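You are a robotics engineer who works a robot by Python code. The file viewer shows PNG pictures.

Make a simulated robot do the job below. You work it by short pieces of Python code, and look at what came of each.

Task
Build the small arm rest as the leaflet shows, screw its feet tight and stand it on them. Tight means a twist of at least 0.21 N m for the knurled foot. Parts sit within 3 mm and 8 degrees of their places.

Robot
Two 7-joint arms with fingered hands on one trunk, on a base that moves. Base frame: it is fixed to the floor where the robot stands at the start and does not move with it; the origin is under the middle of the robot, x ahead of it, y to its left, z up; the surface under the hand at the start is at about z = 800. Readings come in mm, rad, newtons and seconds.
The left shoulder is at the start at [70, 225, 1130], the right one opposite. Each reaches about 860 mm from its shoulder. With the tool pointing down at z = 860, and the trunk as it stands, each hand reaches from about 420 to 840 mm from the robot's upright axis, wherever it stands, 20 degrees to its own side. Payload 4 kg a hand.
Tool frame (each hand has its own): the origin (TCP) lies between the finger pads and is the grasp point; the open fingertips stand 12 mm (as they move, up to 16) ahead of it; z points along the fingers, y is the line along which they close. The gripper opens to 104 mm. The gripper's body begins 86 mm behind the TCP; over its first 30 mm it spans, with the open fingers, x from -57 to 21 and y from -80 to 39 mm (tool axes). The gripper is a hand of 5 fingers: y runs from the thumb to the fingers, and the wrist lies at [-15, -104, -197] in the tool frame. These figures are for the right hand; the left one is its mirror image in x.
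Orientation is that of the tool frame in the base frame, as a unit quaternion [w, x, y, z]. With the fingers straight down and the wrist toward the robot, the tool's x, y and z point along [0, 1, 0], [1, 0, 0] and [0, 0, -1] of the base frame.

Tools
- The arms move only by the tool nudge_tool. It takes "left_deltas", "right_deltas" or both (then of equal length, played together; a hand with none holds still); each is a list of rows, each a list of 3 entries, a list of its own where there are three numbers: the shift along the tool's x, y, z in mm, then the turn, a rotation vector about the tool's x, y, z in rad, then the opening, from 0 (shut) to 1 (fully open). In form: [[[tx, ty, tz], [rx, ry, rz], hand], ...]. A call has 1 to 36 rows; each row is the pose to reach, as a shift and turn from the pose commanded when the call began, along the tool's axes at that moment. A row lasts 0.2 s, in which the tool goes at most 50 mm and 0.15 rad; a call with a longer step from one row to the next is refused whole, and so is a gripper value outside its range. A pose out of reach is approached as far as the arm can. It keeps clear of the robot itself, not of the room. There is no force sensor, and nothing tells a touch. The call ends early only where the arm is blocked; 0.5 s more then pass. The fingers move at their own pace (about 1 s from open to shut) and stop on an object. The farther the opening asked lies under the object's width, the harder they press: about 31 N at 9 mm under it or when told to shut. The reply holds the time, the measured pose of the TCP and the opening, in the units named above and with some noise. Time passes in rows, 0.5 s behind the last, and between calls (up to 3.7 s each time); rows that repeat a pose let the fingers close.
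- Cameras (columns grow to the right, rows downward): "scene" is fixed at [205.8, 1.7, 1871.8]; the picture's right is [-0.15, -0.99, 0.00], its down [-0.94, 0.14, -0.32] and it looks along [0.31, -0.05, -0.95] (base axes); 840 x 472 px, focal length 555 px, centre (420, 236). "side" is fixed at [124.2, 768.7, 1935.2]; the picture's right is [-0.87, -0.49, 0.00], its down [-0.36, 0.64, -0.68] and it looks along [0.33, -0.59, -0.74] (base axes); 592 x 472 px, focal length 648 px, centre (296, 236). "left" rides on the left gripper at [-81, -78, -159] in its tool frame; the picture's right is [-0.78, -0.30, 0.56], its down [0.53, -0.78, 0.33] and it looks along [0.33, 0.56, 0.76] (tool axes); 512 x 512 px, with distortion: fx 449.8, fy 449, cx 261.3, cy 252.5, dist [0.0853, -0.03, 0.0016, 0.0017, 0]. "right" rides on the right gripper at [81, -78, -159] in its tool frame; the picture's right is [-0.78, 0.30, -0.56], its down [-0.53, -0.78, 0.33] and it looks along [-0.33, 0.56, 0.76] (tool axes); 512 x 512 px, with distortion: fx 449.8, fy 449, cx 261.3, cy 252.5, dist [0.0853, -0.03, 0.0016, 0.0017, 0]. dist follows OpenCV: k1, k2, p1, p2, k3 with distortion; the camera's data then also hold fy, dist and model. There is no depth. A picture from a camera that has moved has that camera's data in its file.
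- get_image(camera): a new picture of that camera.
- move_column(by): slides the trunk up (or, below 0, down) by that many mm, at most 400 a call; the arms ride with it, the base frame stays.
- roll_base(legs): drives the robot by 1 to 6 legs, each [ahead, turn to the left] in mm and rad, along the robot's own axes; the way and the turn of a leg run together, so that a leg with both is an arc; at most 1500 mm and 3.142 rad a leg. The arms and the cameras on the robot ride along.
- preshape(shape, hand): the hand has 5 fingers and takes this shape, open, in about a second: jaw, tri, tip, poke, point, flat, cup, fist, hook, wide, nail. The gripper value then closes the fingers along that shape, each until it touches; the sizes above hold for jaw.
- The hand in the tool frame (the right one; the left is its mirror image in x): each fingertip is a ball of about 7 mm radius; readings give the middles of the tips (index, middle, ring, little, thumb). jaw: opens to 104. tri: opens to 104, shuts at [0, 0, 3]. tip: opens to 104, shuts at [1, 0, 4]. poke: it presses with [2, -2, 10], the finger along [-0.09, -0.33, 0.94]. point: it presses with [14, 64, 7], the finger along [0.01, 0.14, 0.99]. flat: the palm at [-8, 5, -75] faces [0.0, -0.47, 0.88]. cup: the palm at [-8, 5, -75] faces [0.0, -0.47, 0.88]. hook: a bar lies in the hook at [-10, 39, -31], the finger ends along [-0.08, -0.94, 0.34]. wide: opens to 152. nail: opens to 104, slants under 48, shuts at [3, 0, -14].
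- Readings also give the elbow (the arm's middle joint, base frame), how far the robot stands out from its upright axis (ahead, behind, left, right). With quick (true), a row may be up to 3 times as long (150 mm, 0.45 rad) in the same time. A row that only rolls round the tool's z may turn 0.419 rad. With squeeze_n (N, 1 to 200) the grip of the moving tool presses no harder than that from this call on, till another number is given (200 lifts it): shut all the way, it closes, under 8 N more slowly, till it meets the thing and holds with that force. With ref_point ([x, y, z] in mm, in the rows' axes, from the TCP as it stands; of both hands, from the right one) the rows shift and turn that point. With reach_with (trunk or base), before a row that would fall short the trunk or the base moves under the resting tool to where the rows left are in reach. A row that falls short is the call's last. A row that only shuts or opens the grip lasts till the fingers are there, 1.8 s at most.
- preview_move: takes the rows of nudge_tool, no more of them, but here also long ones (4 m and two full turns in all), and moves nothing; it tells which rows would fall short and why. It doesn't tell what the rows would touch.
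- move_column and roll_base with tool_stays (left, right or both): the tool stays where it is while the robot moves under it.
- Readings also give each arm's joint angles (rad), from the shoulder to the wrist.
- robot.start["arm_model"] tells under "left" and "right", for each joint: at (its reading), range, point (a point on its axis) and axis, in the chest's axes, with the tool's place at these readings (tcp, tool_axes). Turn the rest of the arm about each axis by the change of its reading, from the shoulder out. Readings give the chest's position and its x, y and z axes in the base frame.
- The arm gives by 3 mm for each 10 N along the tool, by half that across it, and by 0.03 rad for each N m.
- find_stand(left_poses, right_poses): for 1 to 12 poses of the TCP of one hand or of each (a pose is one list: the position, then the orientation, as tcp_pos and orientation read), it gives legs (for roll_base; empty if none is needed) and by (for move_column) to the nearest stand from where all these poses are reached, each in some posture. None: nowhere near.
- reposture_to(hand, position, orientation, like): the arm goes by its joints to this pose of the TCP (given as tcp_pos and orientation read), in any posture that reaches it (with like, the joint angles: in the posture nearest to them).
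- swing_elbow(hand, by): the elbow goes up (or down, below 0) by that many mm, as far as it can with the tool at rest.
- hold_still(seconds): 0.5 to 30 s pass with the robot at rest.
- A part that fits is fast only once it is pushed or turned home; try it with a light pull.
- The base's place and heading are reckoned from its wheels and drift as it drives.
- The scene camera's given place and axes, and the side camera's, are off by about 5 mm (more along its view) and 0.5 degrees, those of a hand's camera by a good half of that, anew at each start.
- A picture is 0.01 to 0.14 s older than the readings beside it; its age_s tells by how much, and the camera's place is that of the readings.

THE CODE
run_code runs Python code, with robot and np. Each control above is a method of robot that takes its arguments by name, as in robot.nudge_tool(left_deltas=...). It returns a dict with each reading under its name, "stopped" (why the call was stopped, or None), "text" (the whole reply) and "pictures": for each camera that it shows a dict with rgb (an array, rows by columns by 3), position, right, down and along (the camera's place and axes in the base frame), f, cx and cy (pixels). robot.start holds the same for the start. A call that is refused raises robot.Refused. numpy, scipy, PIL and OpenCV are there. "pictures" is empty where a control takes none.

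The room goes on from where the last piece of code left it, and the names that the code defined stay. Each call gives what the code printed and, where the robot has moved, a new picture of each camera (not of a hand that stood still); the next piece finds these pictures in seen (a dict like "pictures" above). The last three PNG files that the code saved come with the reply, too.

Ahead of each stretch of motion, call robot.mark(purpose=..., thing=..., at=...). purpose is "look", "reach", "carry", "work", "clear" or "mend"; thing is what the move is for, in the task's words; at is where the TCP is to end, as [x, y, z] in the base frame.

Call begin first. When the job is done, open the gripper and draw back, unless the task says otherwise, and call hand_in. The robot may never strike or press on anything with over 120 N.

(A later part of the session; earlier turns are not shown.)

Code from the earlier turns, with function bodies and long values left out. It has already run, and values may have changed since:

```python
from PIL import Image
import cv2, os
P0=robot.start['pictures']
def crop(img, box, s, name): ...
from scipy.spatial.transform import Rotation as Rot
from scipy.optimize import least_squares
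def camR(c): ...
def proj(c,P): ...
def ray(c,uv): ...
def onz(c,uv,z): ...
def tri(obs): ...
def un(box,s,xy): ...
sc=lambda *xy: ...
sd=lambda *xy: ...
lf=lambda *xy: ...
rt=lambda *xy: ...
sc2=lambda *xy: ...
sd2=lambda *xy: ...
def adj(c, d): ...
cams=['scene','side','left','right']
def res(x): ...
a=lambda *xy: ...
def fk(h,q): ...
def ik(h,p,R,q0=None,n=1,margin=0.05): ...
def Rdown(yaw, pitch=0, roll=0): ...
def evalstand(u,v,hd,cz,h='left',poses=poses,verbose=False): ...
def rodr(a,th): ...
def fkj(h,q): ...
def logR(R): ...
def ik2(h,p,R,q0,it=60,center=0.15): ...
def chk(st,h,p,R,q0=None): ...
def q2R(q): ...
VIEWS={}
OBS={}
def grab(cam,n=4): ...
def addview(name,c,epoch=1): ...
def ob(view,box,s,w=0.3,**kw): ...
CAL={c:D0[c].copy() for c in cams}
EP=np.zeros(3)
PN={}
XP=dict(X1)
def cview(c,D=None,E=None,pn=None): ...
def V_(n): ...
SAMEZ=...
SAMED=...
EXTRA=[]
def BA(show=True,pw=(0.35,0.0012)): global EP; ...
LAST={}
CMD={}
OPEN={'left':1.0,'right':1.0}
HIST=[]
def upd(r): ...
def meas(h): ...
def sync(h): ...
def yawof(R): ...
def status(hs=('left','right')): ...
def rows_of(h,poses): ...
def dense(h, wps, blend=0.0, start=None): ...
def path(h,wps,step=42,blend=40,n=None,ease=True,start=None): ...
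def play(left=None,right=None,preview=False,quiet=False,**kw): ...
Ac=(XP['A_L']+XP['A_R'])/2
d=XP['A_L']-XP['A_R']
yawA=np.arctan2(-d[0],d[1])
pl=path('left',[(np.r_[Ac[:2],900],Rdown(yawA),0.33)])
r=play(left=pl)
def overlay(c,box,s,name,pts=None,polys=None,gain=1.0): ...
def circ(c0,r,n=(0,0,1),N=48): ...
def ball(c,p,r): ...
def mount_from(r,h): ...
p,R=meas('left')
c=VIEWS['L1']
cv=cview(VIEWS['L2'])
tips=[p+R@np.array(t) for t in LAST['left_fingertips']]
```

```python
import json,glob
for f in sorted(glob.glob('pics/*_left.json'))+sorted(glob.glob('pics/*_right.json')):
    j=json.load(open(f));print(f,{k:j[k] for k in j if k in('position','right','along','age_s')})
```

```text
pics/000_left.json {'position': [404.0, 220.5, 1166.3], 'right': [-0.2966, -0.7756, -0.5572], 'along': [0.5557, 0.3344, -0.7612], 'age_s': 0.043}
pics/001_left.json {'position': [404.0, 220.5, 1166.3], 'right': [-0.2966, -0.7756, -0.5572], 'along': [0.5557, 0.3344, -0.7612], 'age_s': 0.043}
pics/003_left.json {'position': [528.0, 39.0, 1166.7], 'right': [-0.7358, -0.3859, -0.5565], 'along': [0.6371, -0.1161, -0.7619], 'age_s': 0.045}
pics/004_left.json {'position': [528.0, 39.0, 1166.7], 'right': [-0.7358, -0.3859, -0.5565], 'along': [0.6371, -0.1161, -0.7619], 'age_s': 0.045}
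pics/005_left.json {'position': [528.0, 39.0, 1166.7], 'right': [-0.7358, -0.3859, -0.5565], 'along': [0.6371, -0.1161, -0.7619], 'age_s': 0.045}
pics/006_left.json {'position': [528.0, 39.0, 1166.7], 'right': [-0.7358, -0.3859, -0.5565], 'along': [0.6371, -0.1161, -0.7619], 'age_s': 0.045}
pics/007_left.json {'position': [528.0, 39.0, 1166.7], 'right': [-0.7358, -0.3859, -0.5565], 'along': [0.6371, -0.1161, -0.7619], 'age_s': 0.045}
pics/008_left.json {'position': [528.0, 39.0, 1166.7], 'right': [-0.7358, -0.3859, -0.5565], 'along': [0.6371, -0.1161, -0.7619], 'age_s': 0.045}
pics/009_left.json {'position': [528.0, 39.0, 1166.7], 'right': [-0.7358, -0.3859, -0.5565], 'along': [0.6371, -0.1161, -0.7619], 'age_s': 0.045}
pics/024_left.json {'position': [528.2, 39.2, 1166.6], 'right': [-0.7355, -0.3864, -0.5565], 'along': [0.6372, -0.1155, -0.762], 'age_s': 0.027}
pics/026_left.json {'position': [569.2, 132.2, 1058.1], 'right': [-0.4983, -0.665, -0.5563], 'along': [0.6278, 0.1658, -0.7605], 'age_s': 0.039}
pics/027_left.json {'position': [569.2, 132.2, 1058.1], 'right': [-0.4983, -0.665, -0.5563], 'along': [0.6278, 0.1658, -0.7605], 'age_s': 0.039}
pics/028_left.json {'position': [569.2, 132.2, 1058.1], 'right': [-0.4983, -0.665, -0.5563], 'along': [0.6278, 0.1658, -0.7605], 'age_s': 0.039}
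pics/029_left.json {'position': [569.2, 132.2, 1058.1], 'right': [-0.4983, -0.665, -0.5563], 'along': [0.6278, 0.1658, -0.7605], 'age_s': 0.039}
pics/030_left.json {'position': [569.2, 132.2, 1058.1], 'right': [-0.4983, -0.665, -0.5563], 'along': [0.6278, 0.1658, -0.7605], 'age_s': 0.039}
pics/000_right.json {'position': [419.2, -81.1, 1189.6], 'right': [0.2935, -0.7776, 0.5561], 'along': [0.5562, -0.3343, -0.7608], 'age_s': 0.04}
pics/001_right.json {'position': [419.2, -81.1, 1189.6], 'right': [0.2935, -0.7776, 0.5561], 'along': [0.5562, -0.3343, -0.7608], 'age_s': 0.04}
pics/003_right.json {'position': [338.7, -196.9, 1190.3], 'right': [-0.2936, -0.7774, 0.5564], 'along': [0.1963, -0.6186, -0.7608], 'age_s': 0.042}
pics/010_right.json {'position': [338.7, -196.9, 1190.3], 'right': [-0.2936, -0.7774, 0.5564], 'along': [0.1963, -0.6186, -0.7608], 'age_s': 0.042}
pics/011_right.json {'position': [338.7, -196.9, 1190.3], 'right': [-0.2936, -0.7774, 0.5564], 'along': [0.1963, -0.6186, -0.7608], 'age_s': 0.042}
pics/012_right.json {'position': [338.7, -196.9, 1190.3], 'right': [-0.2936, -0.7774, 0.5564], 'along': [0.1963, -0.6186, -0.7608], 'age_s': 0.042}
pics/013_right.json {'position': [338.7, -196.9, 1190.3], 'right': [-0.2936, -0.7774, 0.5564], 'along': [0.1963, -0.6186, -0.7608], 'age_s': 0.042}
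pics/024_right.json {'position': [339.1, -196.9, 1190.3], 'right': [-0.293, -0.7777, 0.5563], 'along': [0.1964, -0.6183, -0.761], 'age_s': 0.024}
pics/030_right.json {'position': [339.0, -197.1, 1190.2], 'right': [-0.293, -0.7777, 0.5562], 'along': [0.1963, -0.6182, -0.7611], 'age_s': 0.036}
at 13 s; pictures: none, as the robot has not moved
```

```python
MS={'left':[],'right':[]}
def addmount(h,c,rd):
    p=np.array(rd[h+'_tcp_pos']);R=q2R(rd[h+'_orientation']);MS[h].append((R.T@(np.array(c['position'])-p),camR(c)@R))
def mount(h):
    t=np.mean([m[0] for m in MS[h]],0);u,_,v=np.linalg.svd(np.sum([m[1] for m in MS[h]],0));return t,u@v
for h in MS: addmount(h,P0[h],robot.start)
addmount('left',VIEWS['L2'],LAST);addmount('left',seen['left'],HIST[-1]);MS['left'].pop()
addmount('left',VIEWS['L1'],HIST[0]);addmount('right',VIEWS['R1'],HIST[0]);addmount('right',VIEWS['R1'],HIST[1])
def toolpose(c,pn=None):
    t,M=mount(c['cam']);u,_,v=np.linalg.svd(camR(c));R=(u@v).T@M;return np.asarray(c['position'])-R@t,R
for h in MS: print(h,[m[0] for m in MS[h]])
TIPOBS=[]  # (view, tool point, uv, sigma px)
TIPOBS.append(('L2',np.array(LAST['left_fingertips'][0]),un((180,220),6,(341,358)),1.5))
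TIPOBS.append(('L2',np.array(LAST['left_fingertips'][4]),un((180,220),6,(523,988)),1.5))
import inspect
def BA(show=True,pw=(0.2,0.0005)):
    global EP
    pk=sorted({k for v in OBS.values() for k in v})
    for k in pk:
        if k not in XP:
            o=[(V_(n),OBS[n][k][0]) for n in OBS if k in OBS[n]]
            XP[k]=tri(o)[0] if len(o)>1 else onz(o[0][0],o[0][1],820)
    hv=[n for n in OBS if OBS[n] and VIEWS[n]['cam'] in('left','right')]
    iv={n:27+6*i for i,n in enumerate(hv)};o0=27+6*len(hv);ip={k:o0+3*i for i,k in enumerate(pk)}
    x0=np.r_[np.concatenate([CAL[c] for c in cams]),EP,np.concatenate([PN.get(n,np.zeros(6)) for n in hv]),np.concatenate([XP[k] for k in pk])]
    pre={n:(list(OBS[n]),np.array([OBS[n][k][0] for k in OBS[n]]),np.array([OBS[n][k][1] for k in OBS[n]])) for n in OBS if OBS[n]}
    tp=[]
    for n,t,uv,w in TIPOBS:
        p,R=toolpose(VIEWS[n]);tp.append((n,p+R@t,uv,w))
    def res(x,rep=False):
        r=[];X={k:x[ip[k]:ip[k]+3] for k in pk}
        for n,(ks,uv,w) in pre.items():
            c=VIEWS[n];i=cams.index(c['cam'])
            cv=cview(c,x[6*i:6*i+6],x[24:27],x[iv[n]:iv[n]+6] if n in iv else None)
            e=proj(cv,np.array([X[k] for k in ks]))-uv
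            r.append((e/w[:,None]).ravel())
            if rep:
                for k,ee,ww in zip(ks,e,w):
                    if np.abs(ee).max()>2.2*ww: print('  big',n,k,ee)
        for n,p,uv,w in tp:
            c=VIEWS[n];i=cams.index(c['cam']);e=proj(cview(c,x[6*i:6*i+6],x[24:27]),p)[0]-uv;r.append(e/w)
            if rep: print('  tip',n,e)
        for i,c in enumerate(cams):
            s=1 if c in('scene','side') else .55
            r.append(x[6*i:6*i+3]/np.array([4,4,7])/s);r.append(x[6*i+3:6*i+6]/0.007/s)
        r.append(x[24:27]/np.array([6,6,0.015]))
        for n in hv: r.append(x[iv[n]:iv[n]+3]/pw[0]);r.append(x[iv[n]+3:iv[n]+6]/pw[1])
        r.append([(X[a][2]-X[b][2])/0.15 for a,b in SAMEZ if a in X and b in X])
        r.append([(np.linalg.norm(X[a]-X[b])-np.linalg.norm(X[c]-X[d]))/0.1 for (a,b),(c,d) in SAMED if all(k in X for k in(a,b,c,d))])
        for f in EXTRA: r.append(np.atleast_1d(f(X)))
        r.append((x[o0:]-x0[o0:])/100)
        return np.concatenate(r)
    s=least_squares(res,x0,x_scale='jac',loss='soft_l1',f_scale=2.0,max_nfev=15);x=s.x
    for i,c in enumerate(cams): CAL[c]=x[6*i:6*i+6].copy()
    EP=x[24:27].copy()
    for n in hv: PN[n]=x[iv[n]:iv[n]+6].copy()
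    sd_=np.sqrt(np.diag(np.linalg.inv(s.jac.T@s.jac)))
    for k in pk: XP[k]=x[ip[k]:ip[k]+3].copy()
    res(x,True);print('cost',round(s.cost,1),'n',len(s.fun)-len(x)-3*len(pk),'EP',EP[:2],np.degrees(EP[2]))
    for i,c in enumerate(cams): print(c,CAL[c][:3],np.degrees(CAL[c][3:]),'+-',sd_[6*i:6*i+3],np.degrees(sd_[6*i+3:6*i+6]))
    for k in pk:
        if show is True or (show and any(k.startswith(s_) for s_ in show)): print(k,XP[k],'+-',sd_[ip[k]:ip[k]+3])
BA(show=['A','S','PN','T','D'])
def barpolys(a,b,w,ext,th,rh=3.75):
    a=np.array(a);b=np.array(b);u=(b-a)/np.linalg.norm(b-a);v=np.cross([0,0,1],u);v/=np.linalg.norm(v);n=np.cross(u,v)
    cs=[a-u*ext-v*w/2,b+u*ext-v*w/2,b+u*ext+v*w/2,a-u*ext+v*w/2];cs.append(cs[0])
    top=np.concatenate([np.linspace(p,q,15) for p,q in zip(cs[:-1],cs[1:])])
    return [top,(top-n*th,(255,0,0)),circ(a,rh,n),circ(b,rh,n)]
overlay(V_('L2'),(280,240,512,440),5,'a.png',polys=barpolys(XP['A_L'],XP['A_R'],24,18,4))
overlay(V_('L1'),(330,380,460,512),8,'b.png',polys=barpolys(XP['A_L'],XP['A_R'],24,18,4))
overlay(V_('L2'),(280,0,512,150),5,'c.png',polys=barpolys(XP['B_L'],XP['B_R'],24,18,4)+barpolys(XP['D_F'],XP['D_N'],26,30,5)+[circ(XP['S4'],10),circ(XP['S4'],3.75)])
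```

```text
left [array([ -80.58,  -79.82, -158.9 ]), array([ -80.51,  -79.56, -159.46]), array([ -82.18,  -78.61, -158.5 ])]
right [array([  79.91,  -77.14, -157.38]), array([  79.91,  -78.4 , -158.7 ]), array([  80.2 ,  -78.38, -158.8 ])]
  big scene0 A_L [0.76 0.57]
  tip L2 [0.81 0.88]
  tip L2 [-0.61 -1.22]
cost 24.7 n 138 EP [0.08 0.23] 0.5514039801503613
scene [-3.44 -1.43  1.8 ] [-0.02 -0.06  0.14] +- [3.   2.84 2.66] [0.15 0.15 0.14]
side [-1.83 -0.99  0.02] [0.22 0.14 0.18] +- [3.09 3.07 3.91] [0.13 0.14 0.13]
left [ 0.33 -0.56  2.18] [-0.   -0.16  0.08] +- [0.56 0.54 1.87] [0.1  0.13 0.1 ]
right [-1.43  1.73 -3.36] [ 0.14  0.26 -0.19] +- [1.49 1.42 2.06] [0.16 0.18 0.18]
A_L [701.06 298.92 808.5 ] +- [1.81 1.22 2.7 ]
A_R [637.    76.33 808.5 ] +- [1.5  0.59 2.71]
D_F [828.67 -15.45 810.11] +- [2.21 0.8  2.63]
D_N [761.13   4.57 810.14] +- [1.95 0.7  2.63]
PNL_b [404.02 -55.76 828.91] +- [2.54 2.8  5.24]
PNL_top [404.67 -54.93 898.63] +- [1.21 1.02 2.7 ]
PNR_b [ 373.55 -285.06  828.91] +- [2.7  3.59 5.24]
PNR_top [ 373.84 -284.49  898.63] +- [1.33 1.57 2.69]
S1 [758.84 286.16 853.99] +- [1.92 1.21 2.43]
S2 [736.19 208.8  853.96] +- [1.81 0.97 2.43]
S3 [713.33 131.6  853.92] +- [1.69 0.75 2.43]
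S4 [690.61  54.14 853.89] +- [1.6  0.58 2.43]
T_FL [952.94 280.19 803.3 ] +- [3.23 1.71 3.  ]
T_FR [857.21 -47.09 803.3 ] +- [2.87 1.22 3.  ]
T_NL [683.62 359.11 803.3 ] +- [2.11 1.63 3.  ]
T_NR [587.84  32.16 803.3 ] +- [1.43 0.73 3.  ]
at 13 s; pictures: a.png, b.png, c.png
```

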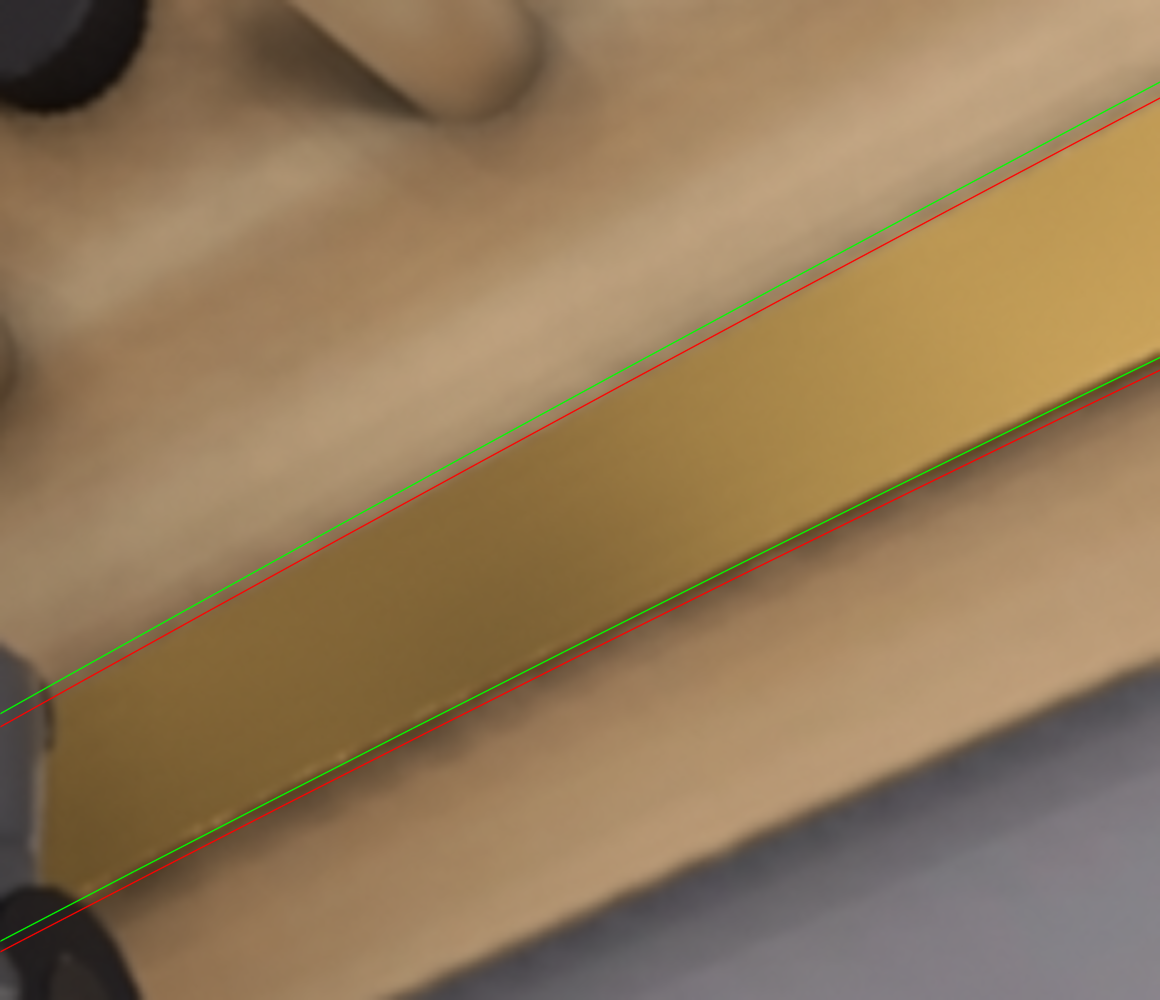

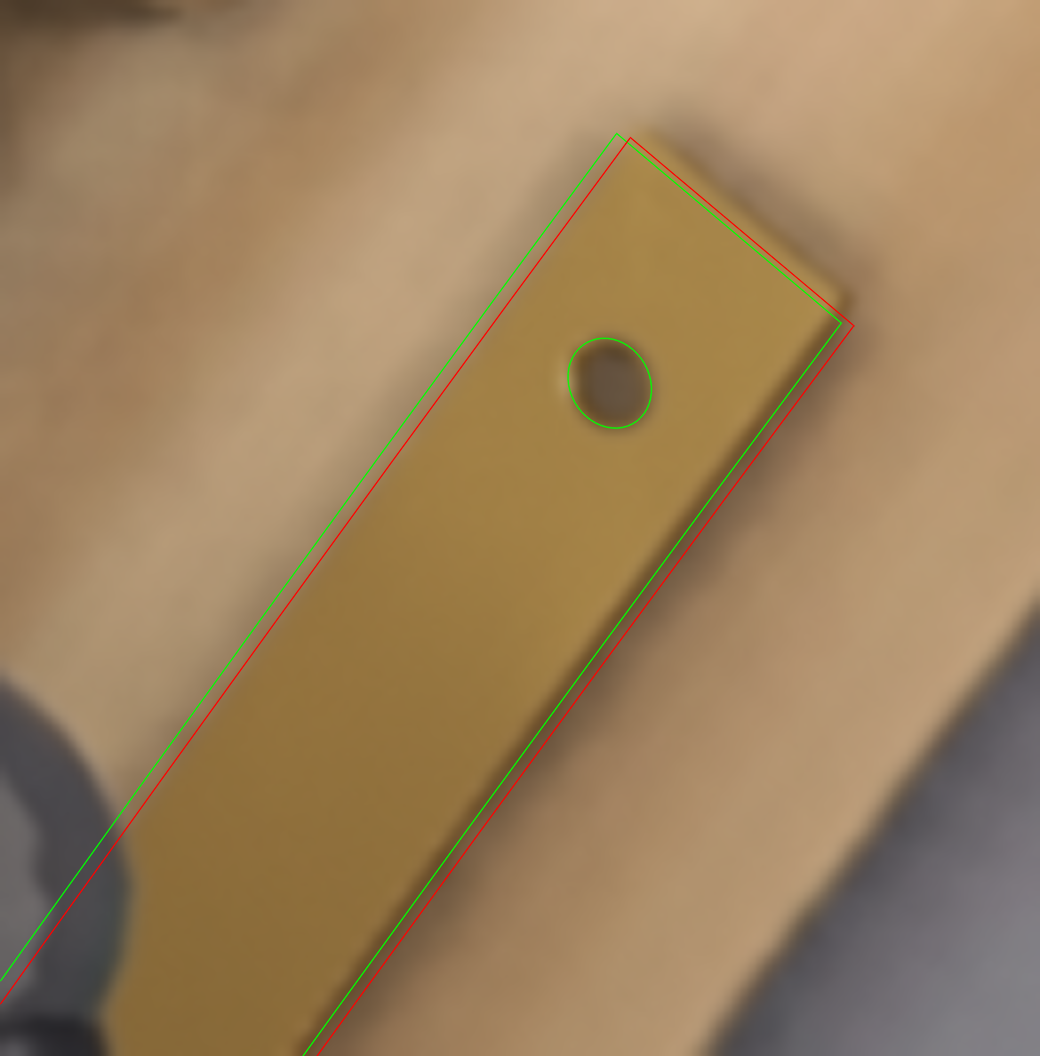

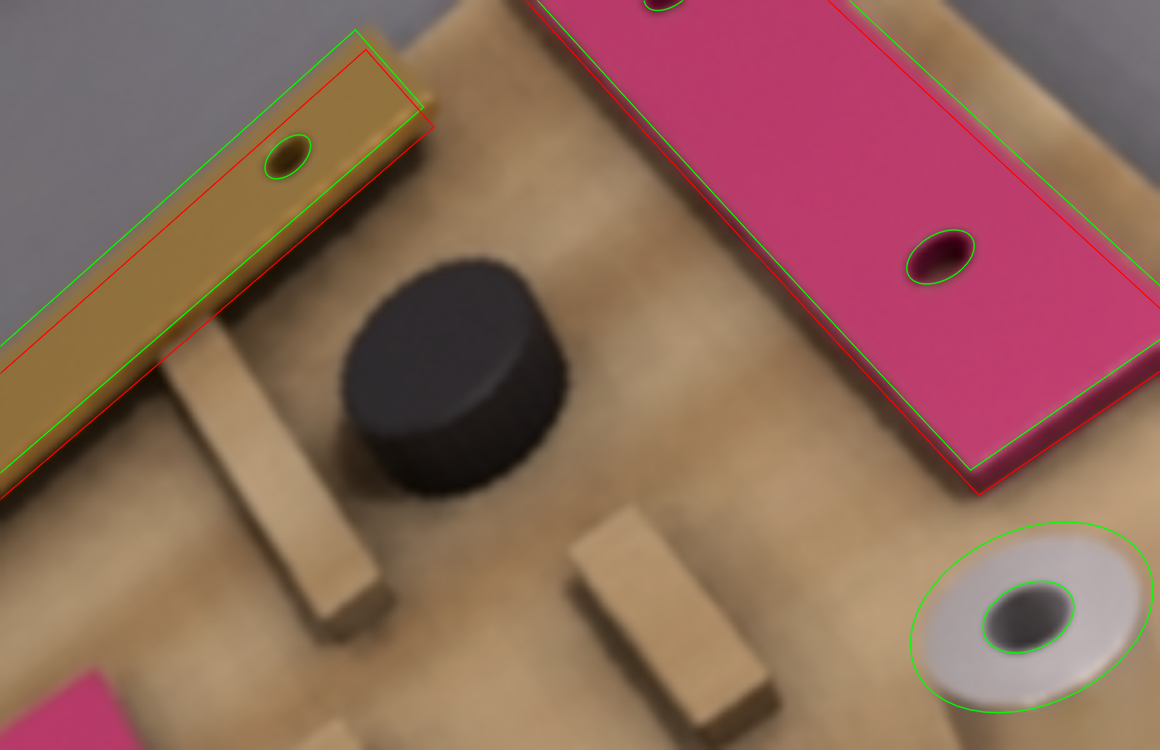

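```python
def snap(name,h='left',n=3):
    c=addview(name,grab(h,n));addmount(h,c,LAST);c['tips']=np.array(LAST[h+'_fingertips']);c['cmd']=CMD[h];return c
def offs(c):
    p,R=toolpose(c);h=c['cam'];print('campose',p,'yaw %.2f'%yawof(R),'minus cmd',p-CMD[h][0],np.array2string(logR(R@CMD[h][1].T),precision=4));return p,R
offs(VIEWS['L2'])
Ac=(XP['A_L']+XP['A_R'])/2;d=XP['A_L']-XP['A_R'];yawA=np.arctan2(-d[0],d[1]);RA=Rdown(yawA)
mid=np.array([-2.6,-1.6,0])
tgt=np.r_[Ac[:2],810]-RA@mid
r=play(left=path('left',[(tgt,RA,0.32)],step=32));print(LAST['left_fingertips'])
c=snap('L3');p,R=offs(c);cv=V_('L3')
tips=[p+R@t for t in c['tips']]
overlay(cv,(180,150,512,450),4,'a.png',polys=barpolys(XP['A_L'],XP['A_R'],22,20,3)+[ball(cv,tips[0],7),ball(cv,tips[4],7)])
overlay(cv,(180,0,512,260),4,'b.png',pts=XP)
```

```text
campose [668.23 187.76 899.23] yaw -16.10 minus cmd [-0.21  0.   -0.77] [-0.0022 -0.0021 -0.0028]
t 14.6 stopped None chest [79.0, 142.7, 1131.3]
left [671.5 189.4 809.1] yaw -16.26 zaxis [ 0.001 -0.002 -1.   ] err [ 0.22 -0.28 -0.9 ] [-0.0016 -0.0012 -0.0036] w 34.2 elbow [511.8, 504.3, 1143.7] q [0.171, 1.644, -0.682, 2.22, 0.576, -0.951, 1.506]
[[-2.1, 24.1, -13.9], [9.4, -3.4, -47.5], [25.3, -7.4, -55.4], [36.8, -8.4, -61.5], [-1.9, -25.3, -14.8]]
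campose [670.88 188.9  809.41] yaw -16.12 minus cmd [-0.41 -0.78 -0.59] [-0.0029 -0.0007 -0.0011]
at 15 s; pictures: scene, left, side, a.png, b.png
```

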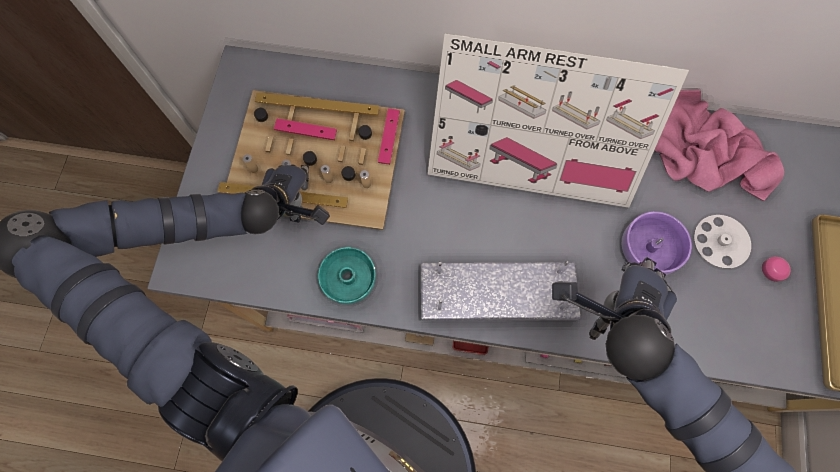

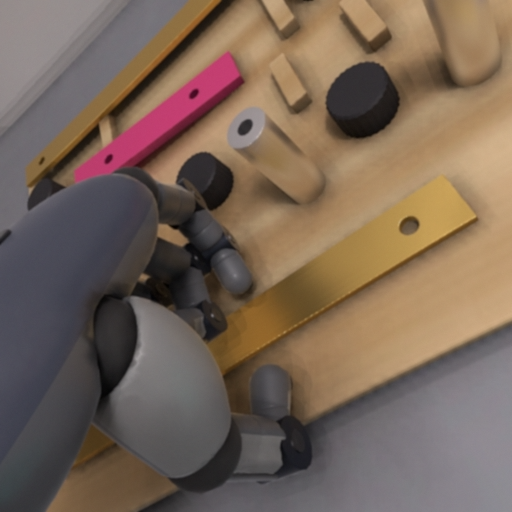

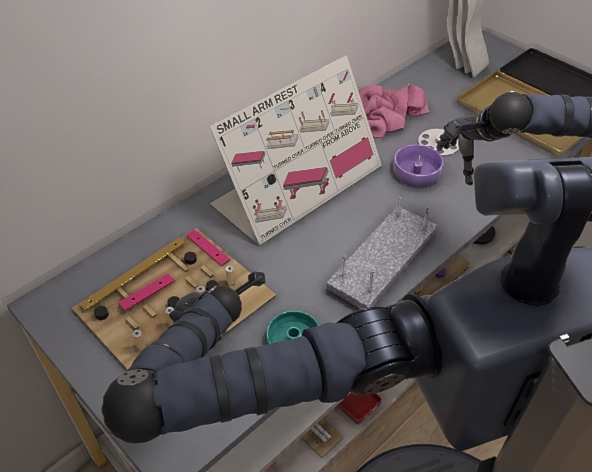

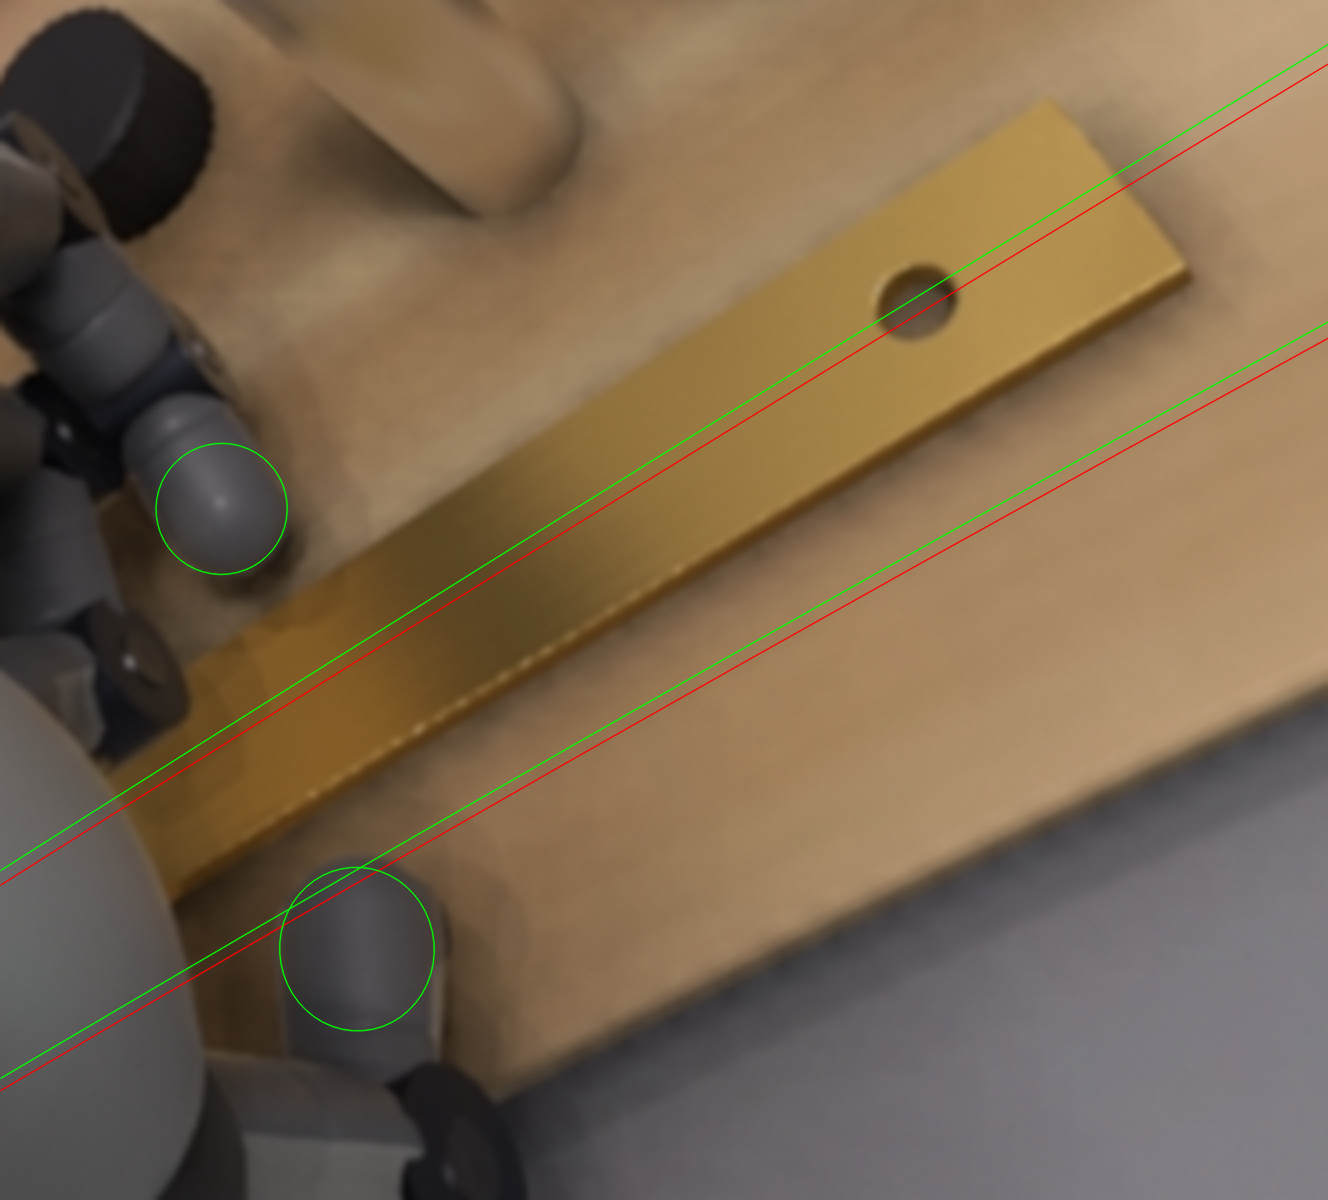

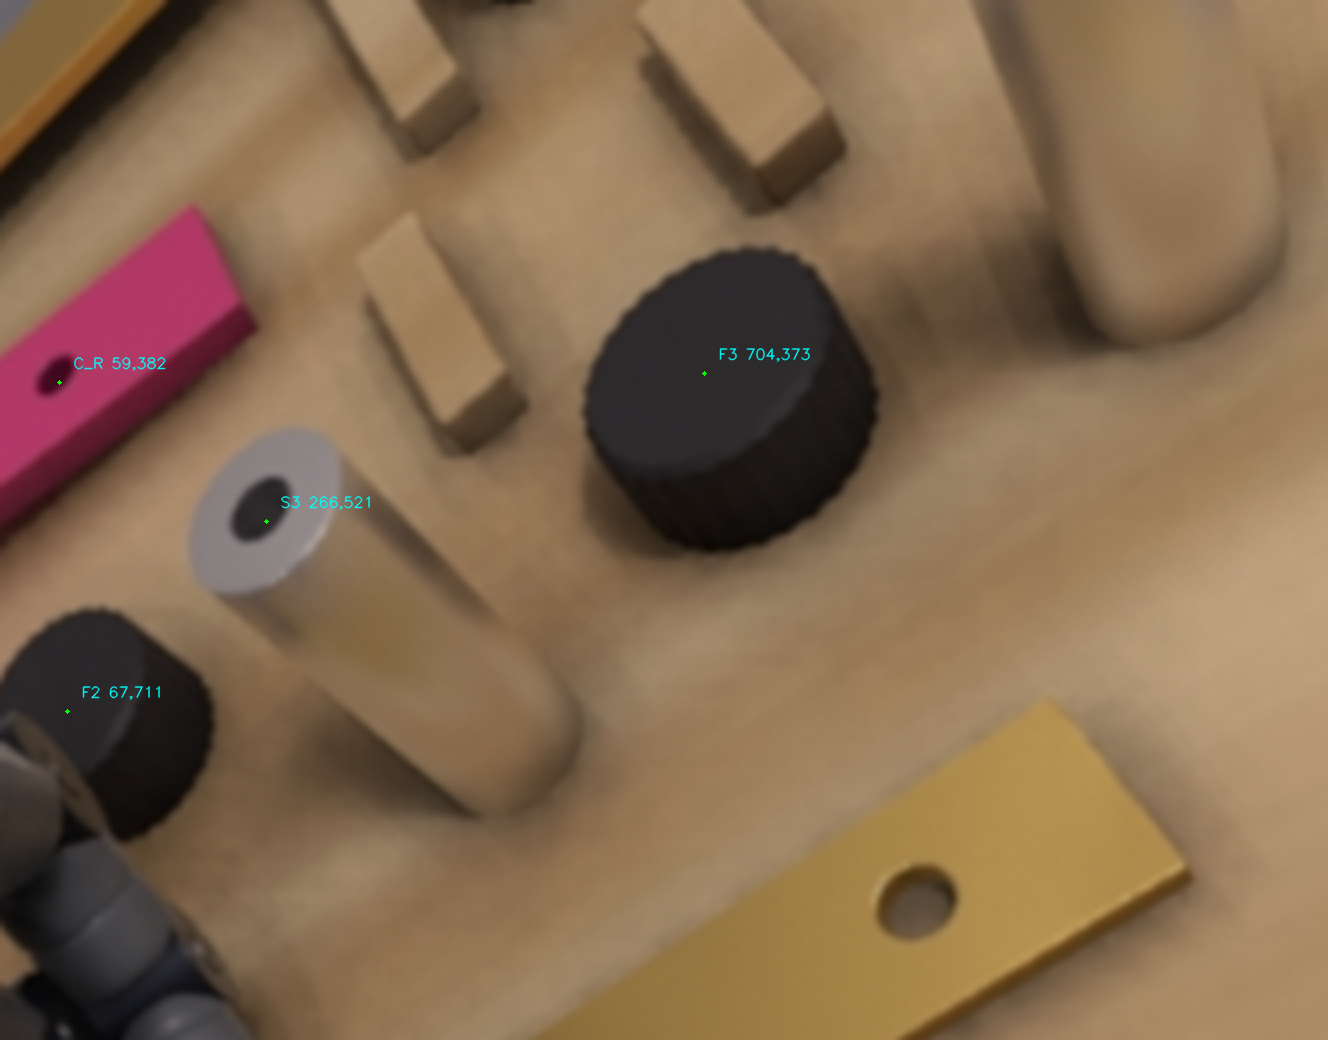

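```python
ob('L3',(180,0),4,0.3,C_R=(56,375),S3=(260,509),A2_R=(917,902));ob('L3',(180,0),4,0.8,F3=(701,359))
addview('scene3',grab('scene'),0);addview('side3',grab('side'),0)
overlay(V_('L3'),(0,60,200,240),6,'a.png',pts=XP)
overlay(V_('scene3'),(205,80,415,240),6,'b.png',pts=XP)
overlay(V_('side3'),(60,215,290,400),6,'c.png',pts=XP)
```

```text
at 15 s; pictures: a.png, b.png, c.png
```

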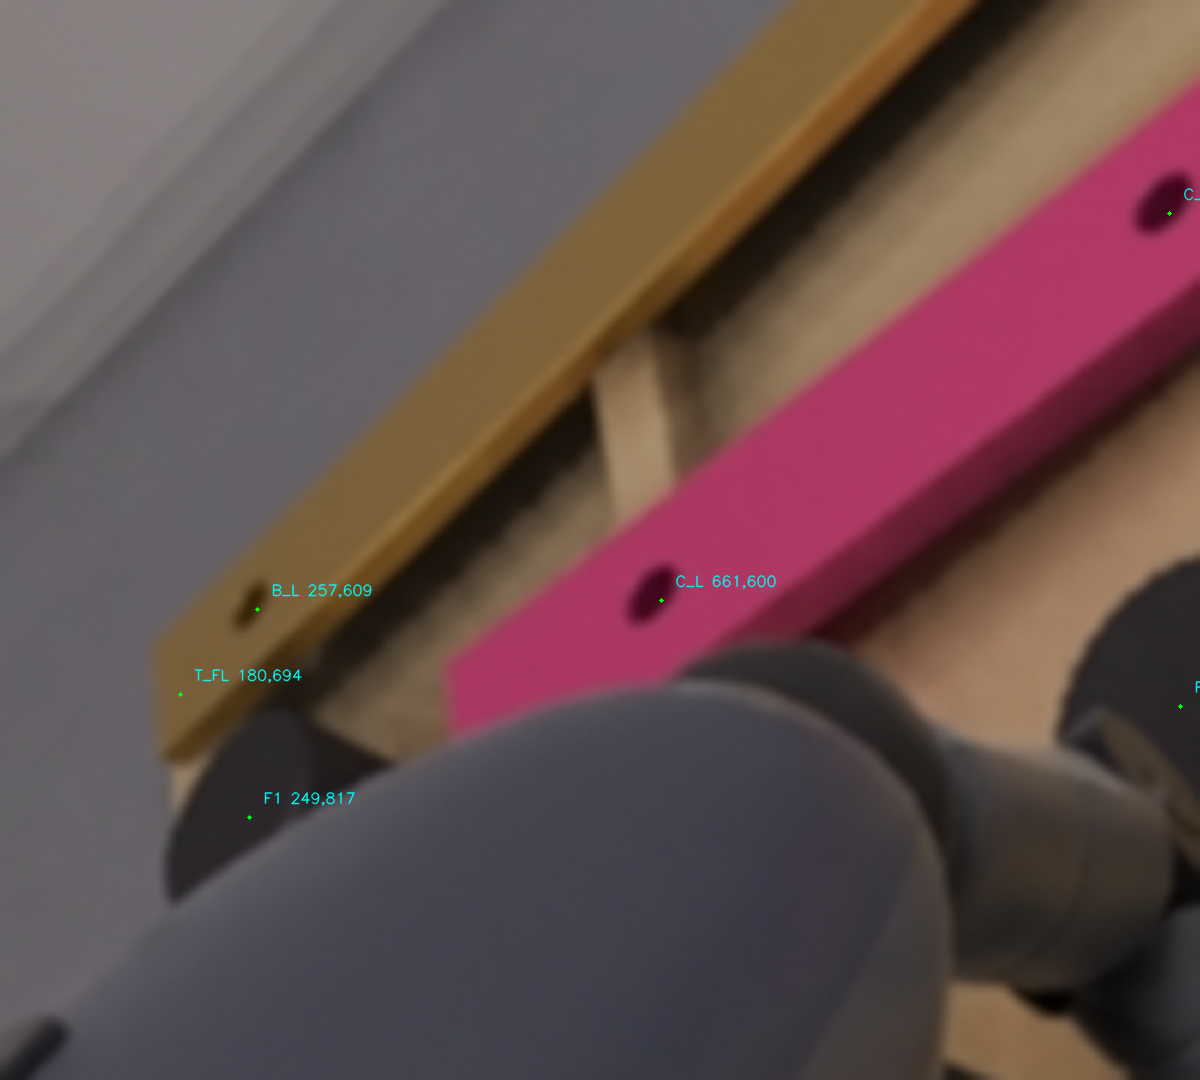

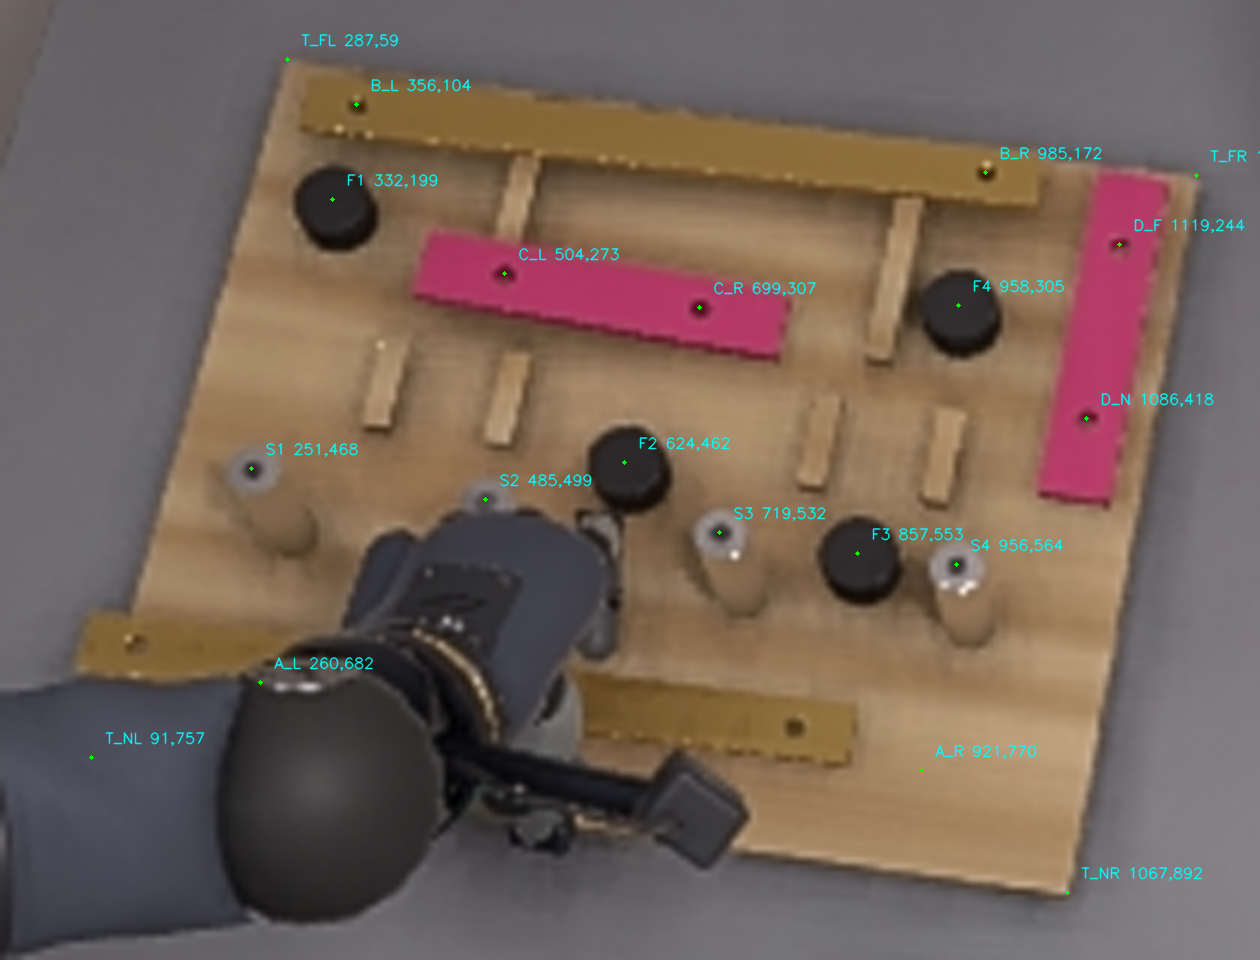

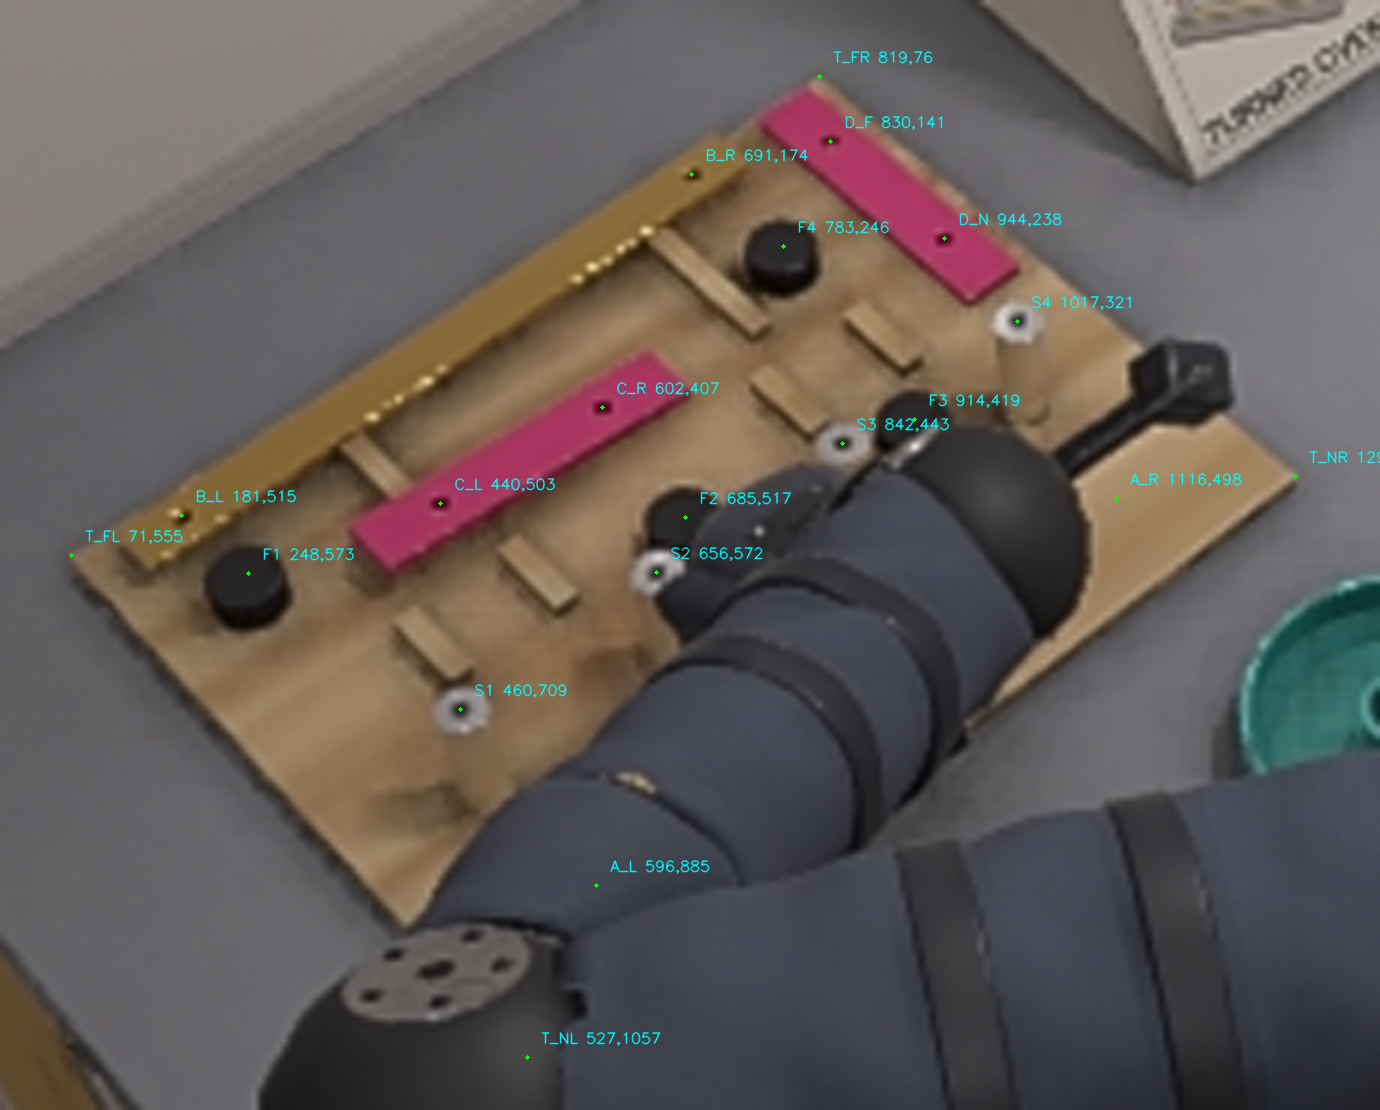

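```python
ob('L3',(0,60),6,0.35,B_L=(251,605),C_L=(652,595))
ob('scene3',(205,80),6,0.3,A2_L=(134,642),A2_R=(795,727))
XP['A2_R']=onz(V_('L3'),OBS['L3']['A2_R'][0],809);XP['A2_L']=onz(V_('scene3'),OBS['scene3']['A2_L'][0],809)
SAMEZ+=[('A2_L','A_L'),('A2_R','A_R')];SAMED+=[(('A2_L','A2_R'),('A_L','A_R'))]
TIPOBS[:]=[(n,t,uv,3.0) for n,t,uv,w in TIPOBS]
TIPOBS.append(('L3',VIEWS['L3']['tips'][0],un((180,150),4,(222,517)),3.0));TIPOBS.append(('L3',VIEWS['L3']['tips'][4],un((180,150),4,(362,937)),3.0))
BA(show=['A','S','PN','T_NR','D','B'])
cv=V_('L3');p,R=toolpose(VIEWS['L3'])
def intool(cv,p,R,uv,x):
    o,d=ray(cv,uv);o=R.T@(o-p);d=R.T@d;return o+d*(x-o[0])/d[0]
for nm,uv in dict(tip=(235.5,279.3),DIP=(219,243),PIP=(186,201),MCP=(130,200),thIP=(283,447),midDIP=(203,315),midPIP=(185,265)).items():
    print(nm,[intool(cv,p,R,uv,x) for x in ((-2,-5) if nm[:3]!='mid' else (9,12))])
Ac=(XP['A2_L']+XP['A2_R'])/2;d=XP['A2_L']-XP['A2_R'];yawA=np.arctan2(-d[0],d[1]);RA=Rdown(yawA);print(Ac,np.degrees(yawA))
for k in('S1','S2','S3'):print(k,RA.T@(XP[k]-Ac))
print('tcp',RA.T@(p-Ac))
overlay(cv,(100,150,340,512),4,'a.png',gain=1.6)
```

```text
tip L2 [1.35 1.27]
  tip L2 [-0.74 -2.87]
  tip L3 [ 0.79 -1.64]
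  tip L3 [-1.01  1.09]
cost 29.2 n 155 EP [ 0.27 -0.42] 0.5813993083948832
scene [-5.   -0.42  4.37] [ 0.02 -0.    0.13] +- [3.06 2.76 2.33] [0.14 0.16 0.14]
side [-0.68 -1.6   5.39] [0.27 0.15 0.19] +- [3.01 3.07 2.92] [0.13 0.13 0.13]
left [ 0.3  -0.65 -0.98] [ 0.08 -0.21  0.06] +- [0.64 0.61 1.61] [0.09 0.11 0.1 ]
right [-1.11  1.22 -6.43] [ 0.15  0.27 -0.18] +- [1.49 1.38 1.92] [0.16 0.18 0.17]
A2_L [718.72 338.41 814.01] +- [1.48 1.04 1.99]
A2_R [656.32 116.93 813.99] +- [1.15 0.68 1.99]
A_L [697.92 297.04 813.99] +- [1.4  0.94 1.98]
A_R [634.52  75.87 813.99] +- [1.16 0.65 1.99]
B_L [917.32 251.25 820.87] +- [1.65 1.17 1.84]
B_R [857.95  28.97 820.88] +- [1.54 0.93 1.84]
D_F [825.1  -15.18 815.33] +- [1.61 0.87 1.92]
D_N [757.93   4.75 815.35] +- [1.44 0.77 1.92]
PNL_b [403.41 -55.36 833.98] +- [2.53 2.77 4.93]
PNL_top [404.02 -54.44 903.07] +- [1.21 1.02 2.26]
PNR_b [ 373.27 -283.09  833.98] +- [2.69 3.46 4.93]
PNR_top [ 373.42 -282.47  903.08] +- [1.35 1.29 2.26]
S1 [755.46 284.29 858.89] +- [1.41 0.97 1.77]
S2 [732.98 207.44 858.87] +- [1.33 0.85 1.77]
S3 [710.41 130.67 858.83] +- [1.25 0.73 1.76]
S4 [687.85  54.01 858.79] +- [1.2  0.67 1.77]
T_NR [585.8   32.12 808.73] +- [1.19 0.78 2.33]
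tip [array([ -2.  ,  22.61, -15.05]), array([ -5.  ,  18.78, -20.47])]
DIP [array([ -2. ,  41.2, -19.2]), array([ -5.  ,  36.67, -24.47])]
PIP [array([ -2.  ,  57.78, -35.73]), array([ -5.  ,  52.63, -40.38])]
MCP [array([ -2.  ,  37.85, -70.32]), array([ -5.  ,  33.45, -73.67])]
thIP [array([ -2.  , -47.45, -19.23]), array([ -5.  , -48.66, -24.49])]
midDIP [array([  9.  ,   7.18, -29.23]), array([ 12.  ,  10.04, -24.93])]
midPIP [array([  9.  ,  30.75, -32.76]), array([ 12.  ,  34.39, -28.57])]
[687.52 227.67 814.  ] -15.736691293261803
S1 [ 72.93  50.04 -44.9 ]
S2 [ -7.14  49.24 -44.87]
S3 [-87.15  48.34 -44.83]
tcp [-41.83  -5.5    4.59]
at 15 s; pictures: a.png
```

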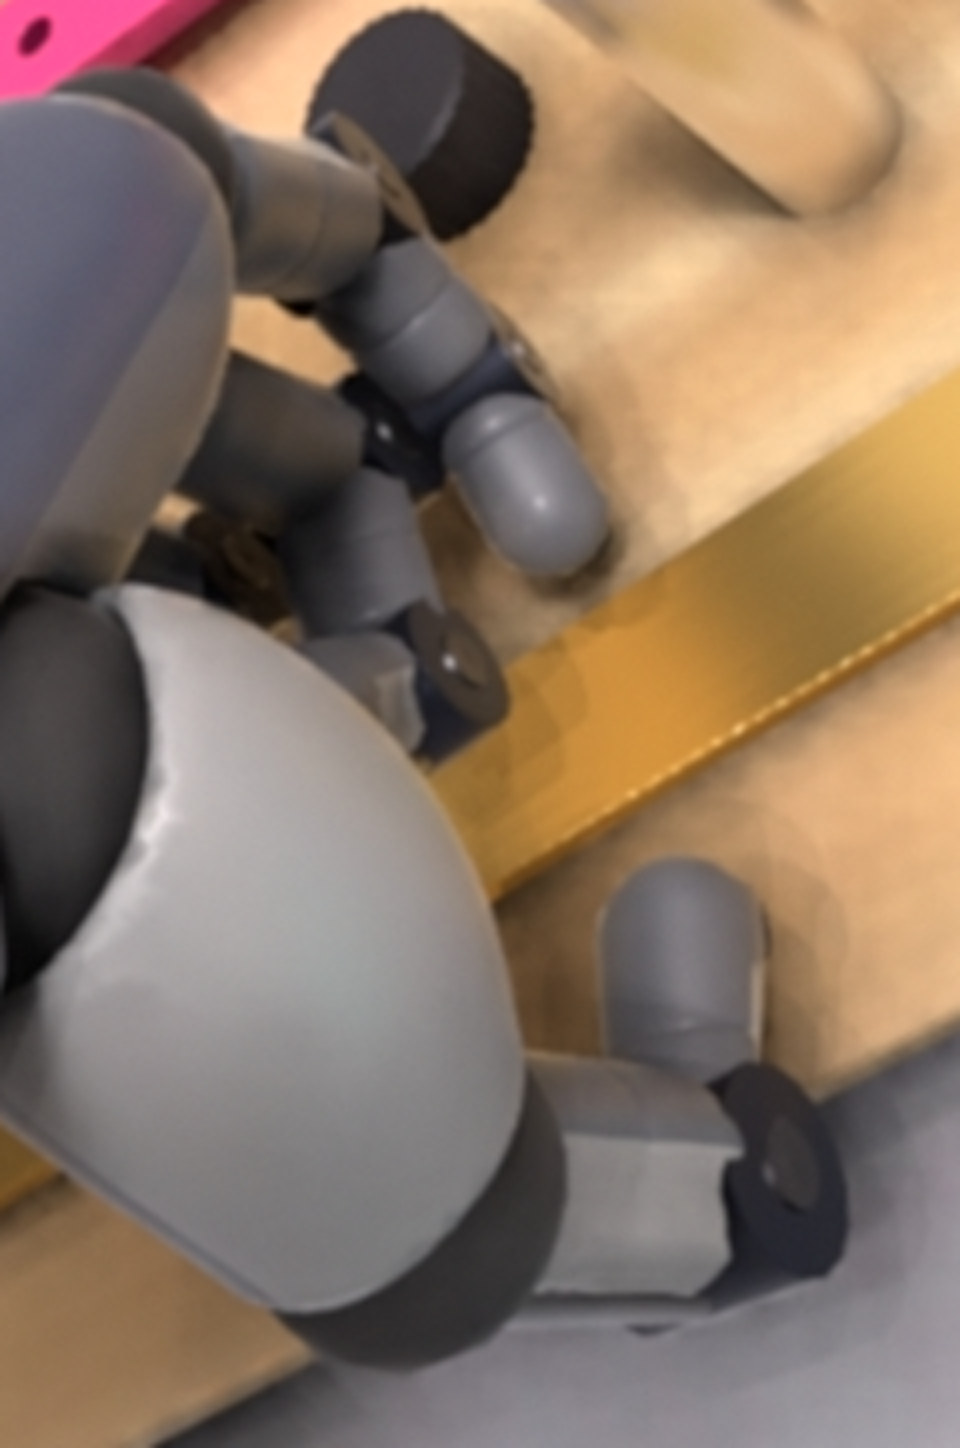

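```python
EXTRA[:]=[lambda X:[(np.linalg.norm(X['B_L']-X['B_R'])-230)/0.15,(np.linalg.norm(X['D_F']-X['D_N'])-70)/0.15,(np.linalg.norm(X['S1']-X['S4'])-240)/0.2]]
BA(show=['A2','S2','PN'])
Ac=(XP['A2_L']+XP['A2_R'])/2;d=XP['A2_L']-XP['A2_R'];yawA=np.arctan2(-d[0],d[1]);RA=Rdown(yawA)
p,R=toolpose(VIEWS['L3']);e=p-CMD['left'][0];print(RA.T@(p-Ac),e)
g=Ac+RA@np.array([-28,-3.0,0])-e*[1,1,0]
robot.mark(purpose="reach",thing="long strip",at=[float(g[0]),float(g[1]),803])
z0=CMD['left'][0][2]
ps=[(np.r_[(g[:2]+CMD['left'][0][:2])/2,z0+1],RA,0.365),(np.r_[g[:2],z0+1],RA,0.365),(np.r_[g[:2],z0-2],RA,0.365),(np.r_[g[:2],805],RA,0.365),(np.r_[g[:2],802.5],RA,0.365)]
r=play(left=ps);print(LAST['left_fingertips'])
c=snap('L4');p,R=offs(c);cv=V_('L4')
overlay(cv,(150,150,512,450),3.5,'a.png',polys=barpolys(XP['A2_L'],XP['A2_R'],22,20,3),gain=1.3)
```

```text
tip L2 [1.37 1.29]
  tip L2 [-0.73 -2.91]
  tip L3 [ 0.81 -1.62]
  tip L3 [-1.    1.04]
cost 29.1 n 158 EP [ 0.28 -0.36] 0.578320070890868
scene [-5.   -0.48  4.43] [ 0.01 -0.    0.12] +- [3.04 2.75 2.05] [0.14 0.16 0.14]
side [-0.74 -1.64  5.56] [0.27 0.16 0.18] +- [2.98 3.06 2.02] [0.13 0.13 0.13]
left [ 0.28 -0.67 -1.09] [ 0.08 -0.2   0.06] +- [0.64 0.6  1.43] [0.09 0.11 0.1 ]
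right [-1.13  1.24 -6.44] [ 0.15  0.28 -0.18] +- [1.48 1.38 1.8 ] [0.16 0.18 0.17]
A2_L [718.62 338.33 814.17] +- [1.16 0.77 1.58]
A2_R [656.22 116.91 814.15] +- [0.91 0.67 1.58]
PNL_b [403.35 -55.32 834.19] +- [2.52 2.76 4.77]
PNL_top [403.99 -54.41 903.27] +- [1.19 0.98 1.96]
PNR_b [ 373.22 -283.    834.2 ] +- [2.68 3.37 4.77]
PNR_top [ 373.4  -282.38  903.28] +- [1.34 1.02 1.95]
S2 [732.89 207.4  858.99] +- [0.93 0.76 1.42]
[-41.76  -5.42   4.75] [-0.41 -0.78 -0.59]
t 16.1 stopped None chest [79.3, 142.8, 1131.3]
left [677.  201.2 801.8] yaw -16.26 zaxis [ 0.001 -0.002 -1.   ] err [-0.35 -1.06 -0.7 ] [-0.0016 -0.0012 -0.0091] w 37.6 elbow [506.4, 504.6, 1154.4] q [0.157, 1.679, -0.716, 2.194, 0.553, -0.881, 1.532]
[[-2.1, 26.5, -13.9], [9.4, -3.4, -47.5], [25.3, -7.4, -55.4], [36.8, -8.4, -61.5], [-1.6, -26.7, -15.1]]
campose [678.31 202.15 801.98] yaw -16.08 minus cmd [ 0.96 -0.11 -0.52] [-0.0004 -0.0021 -0.0059]
at 16 s; pictures: scene, left, side, a.png
```

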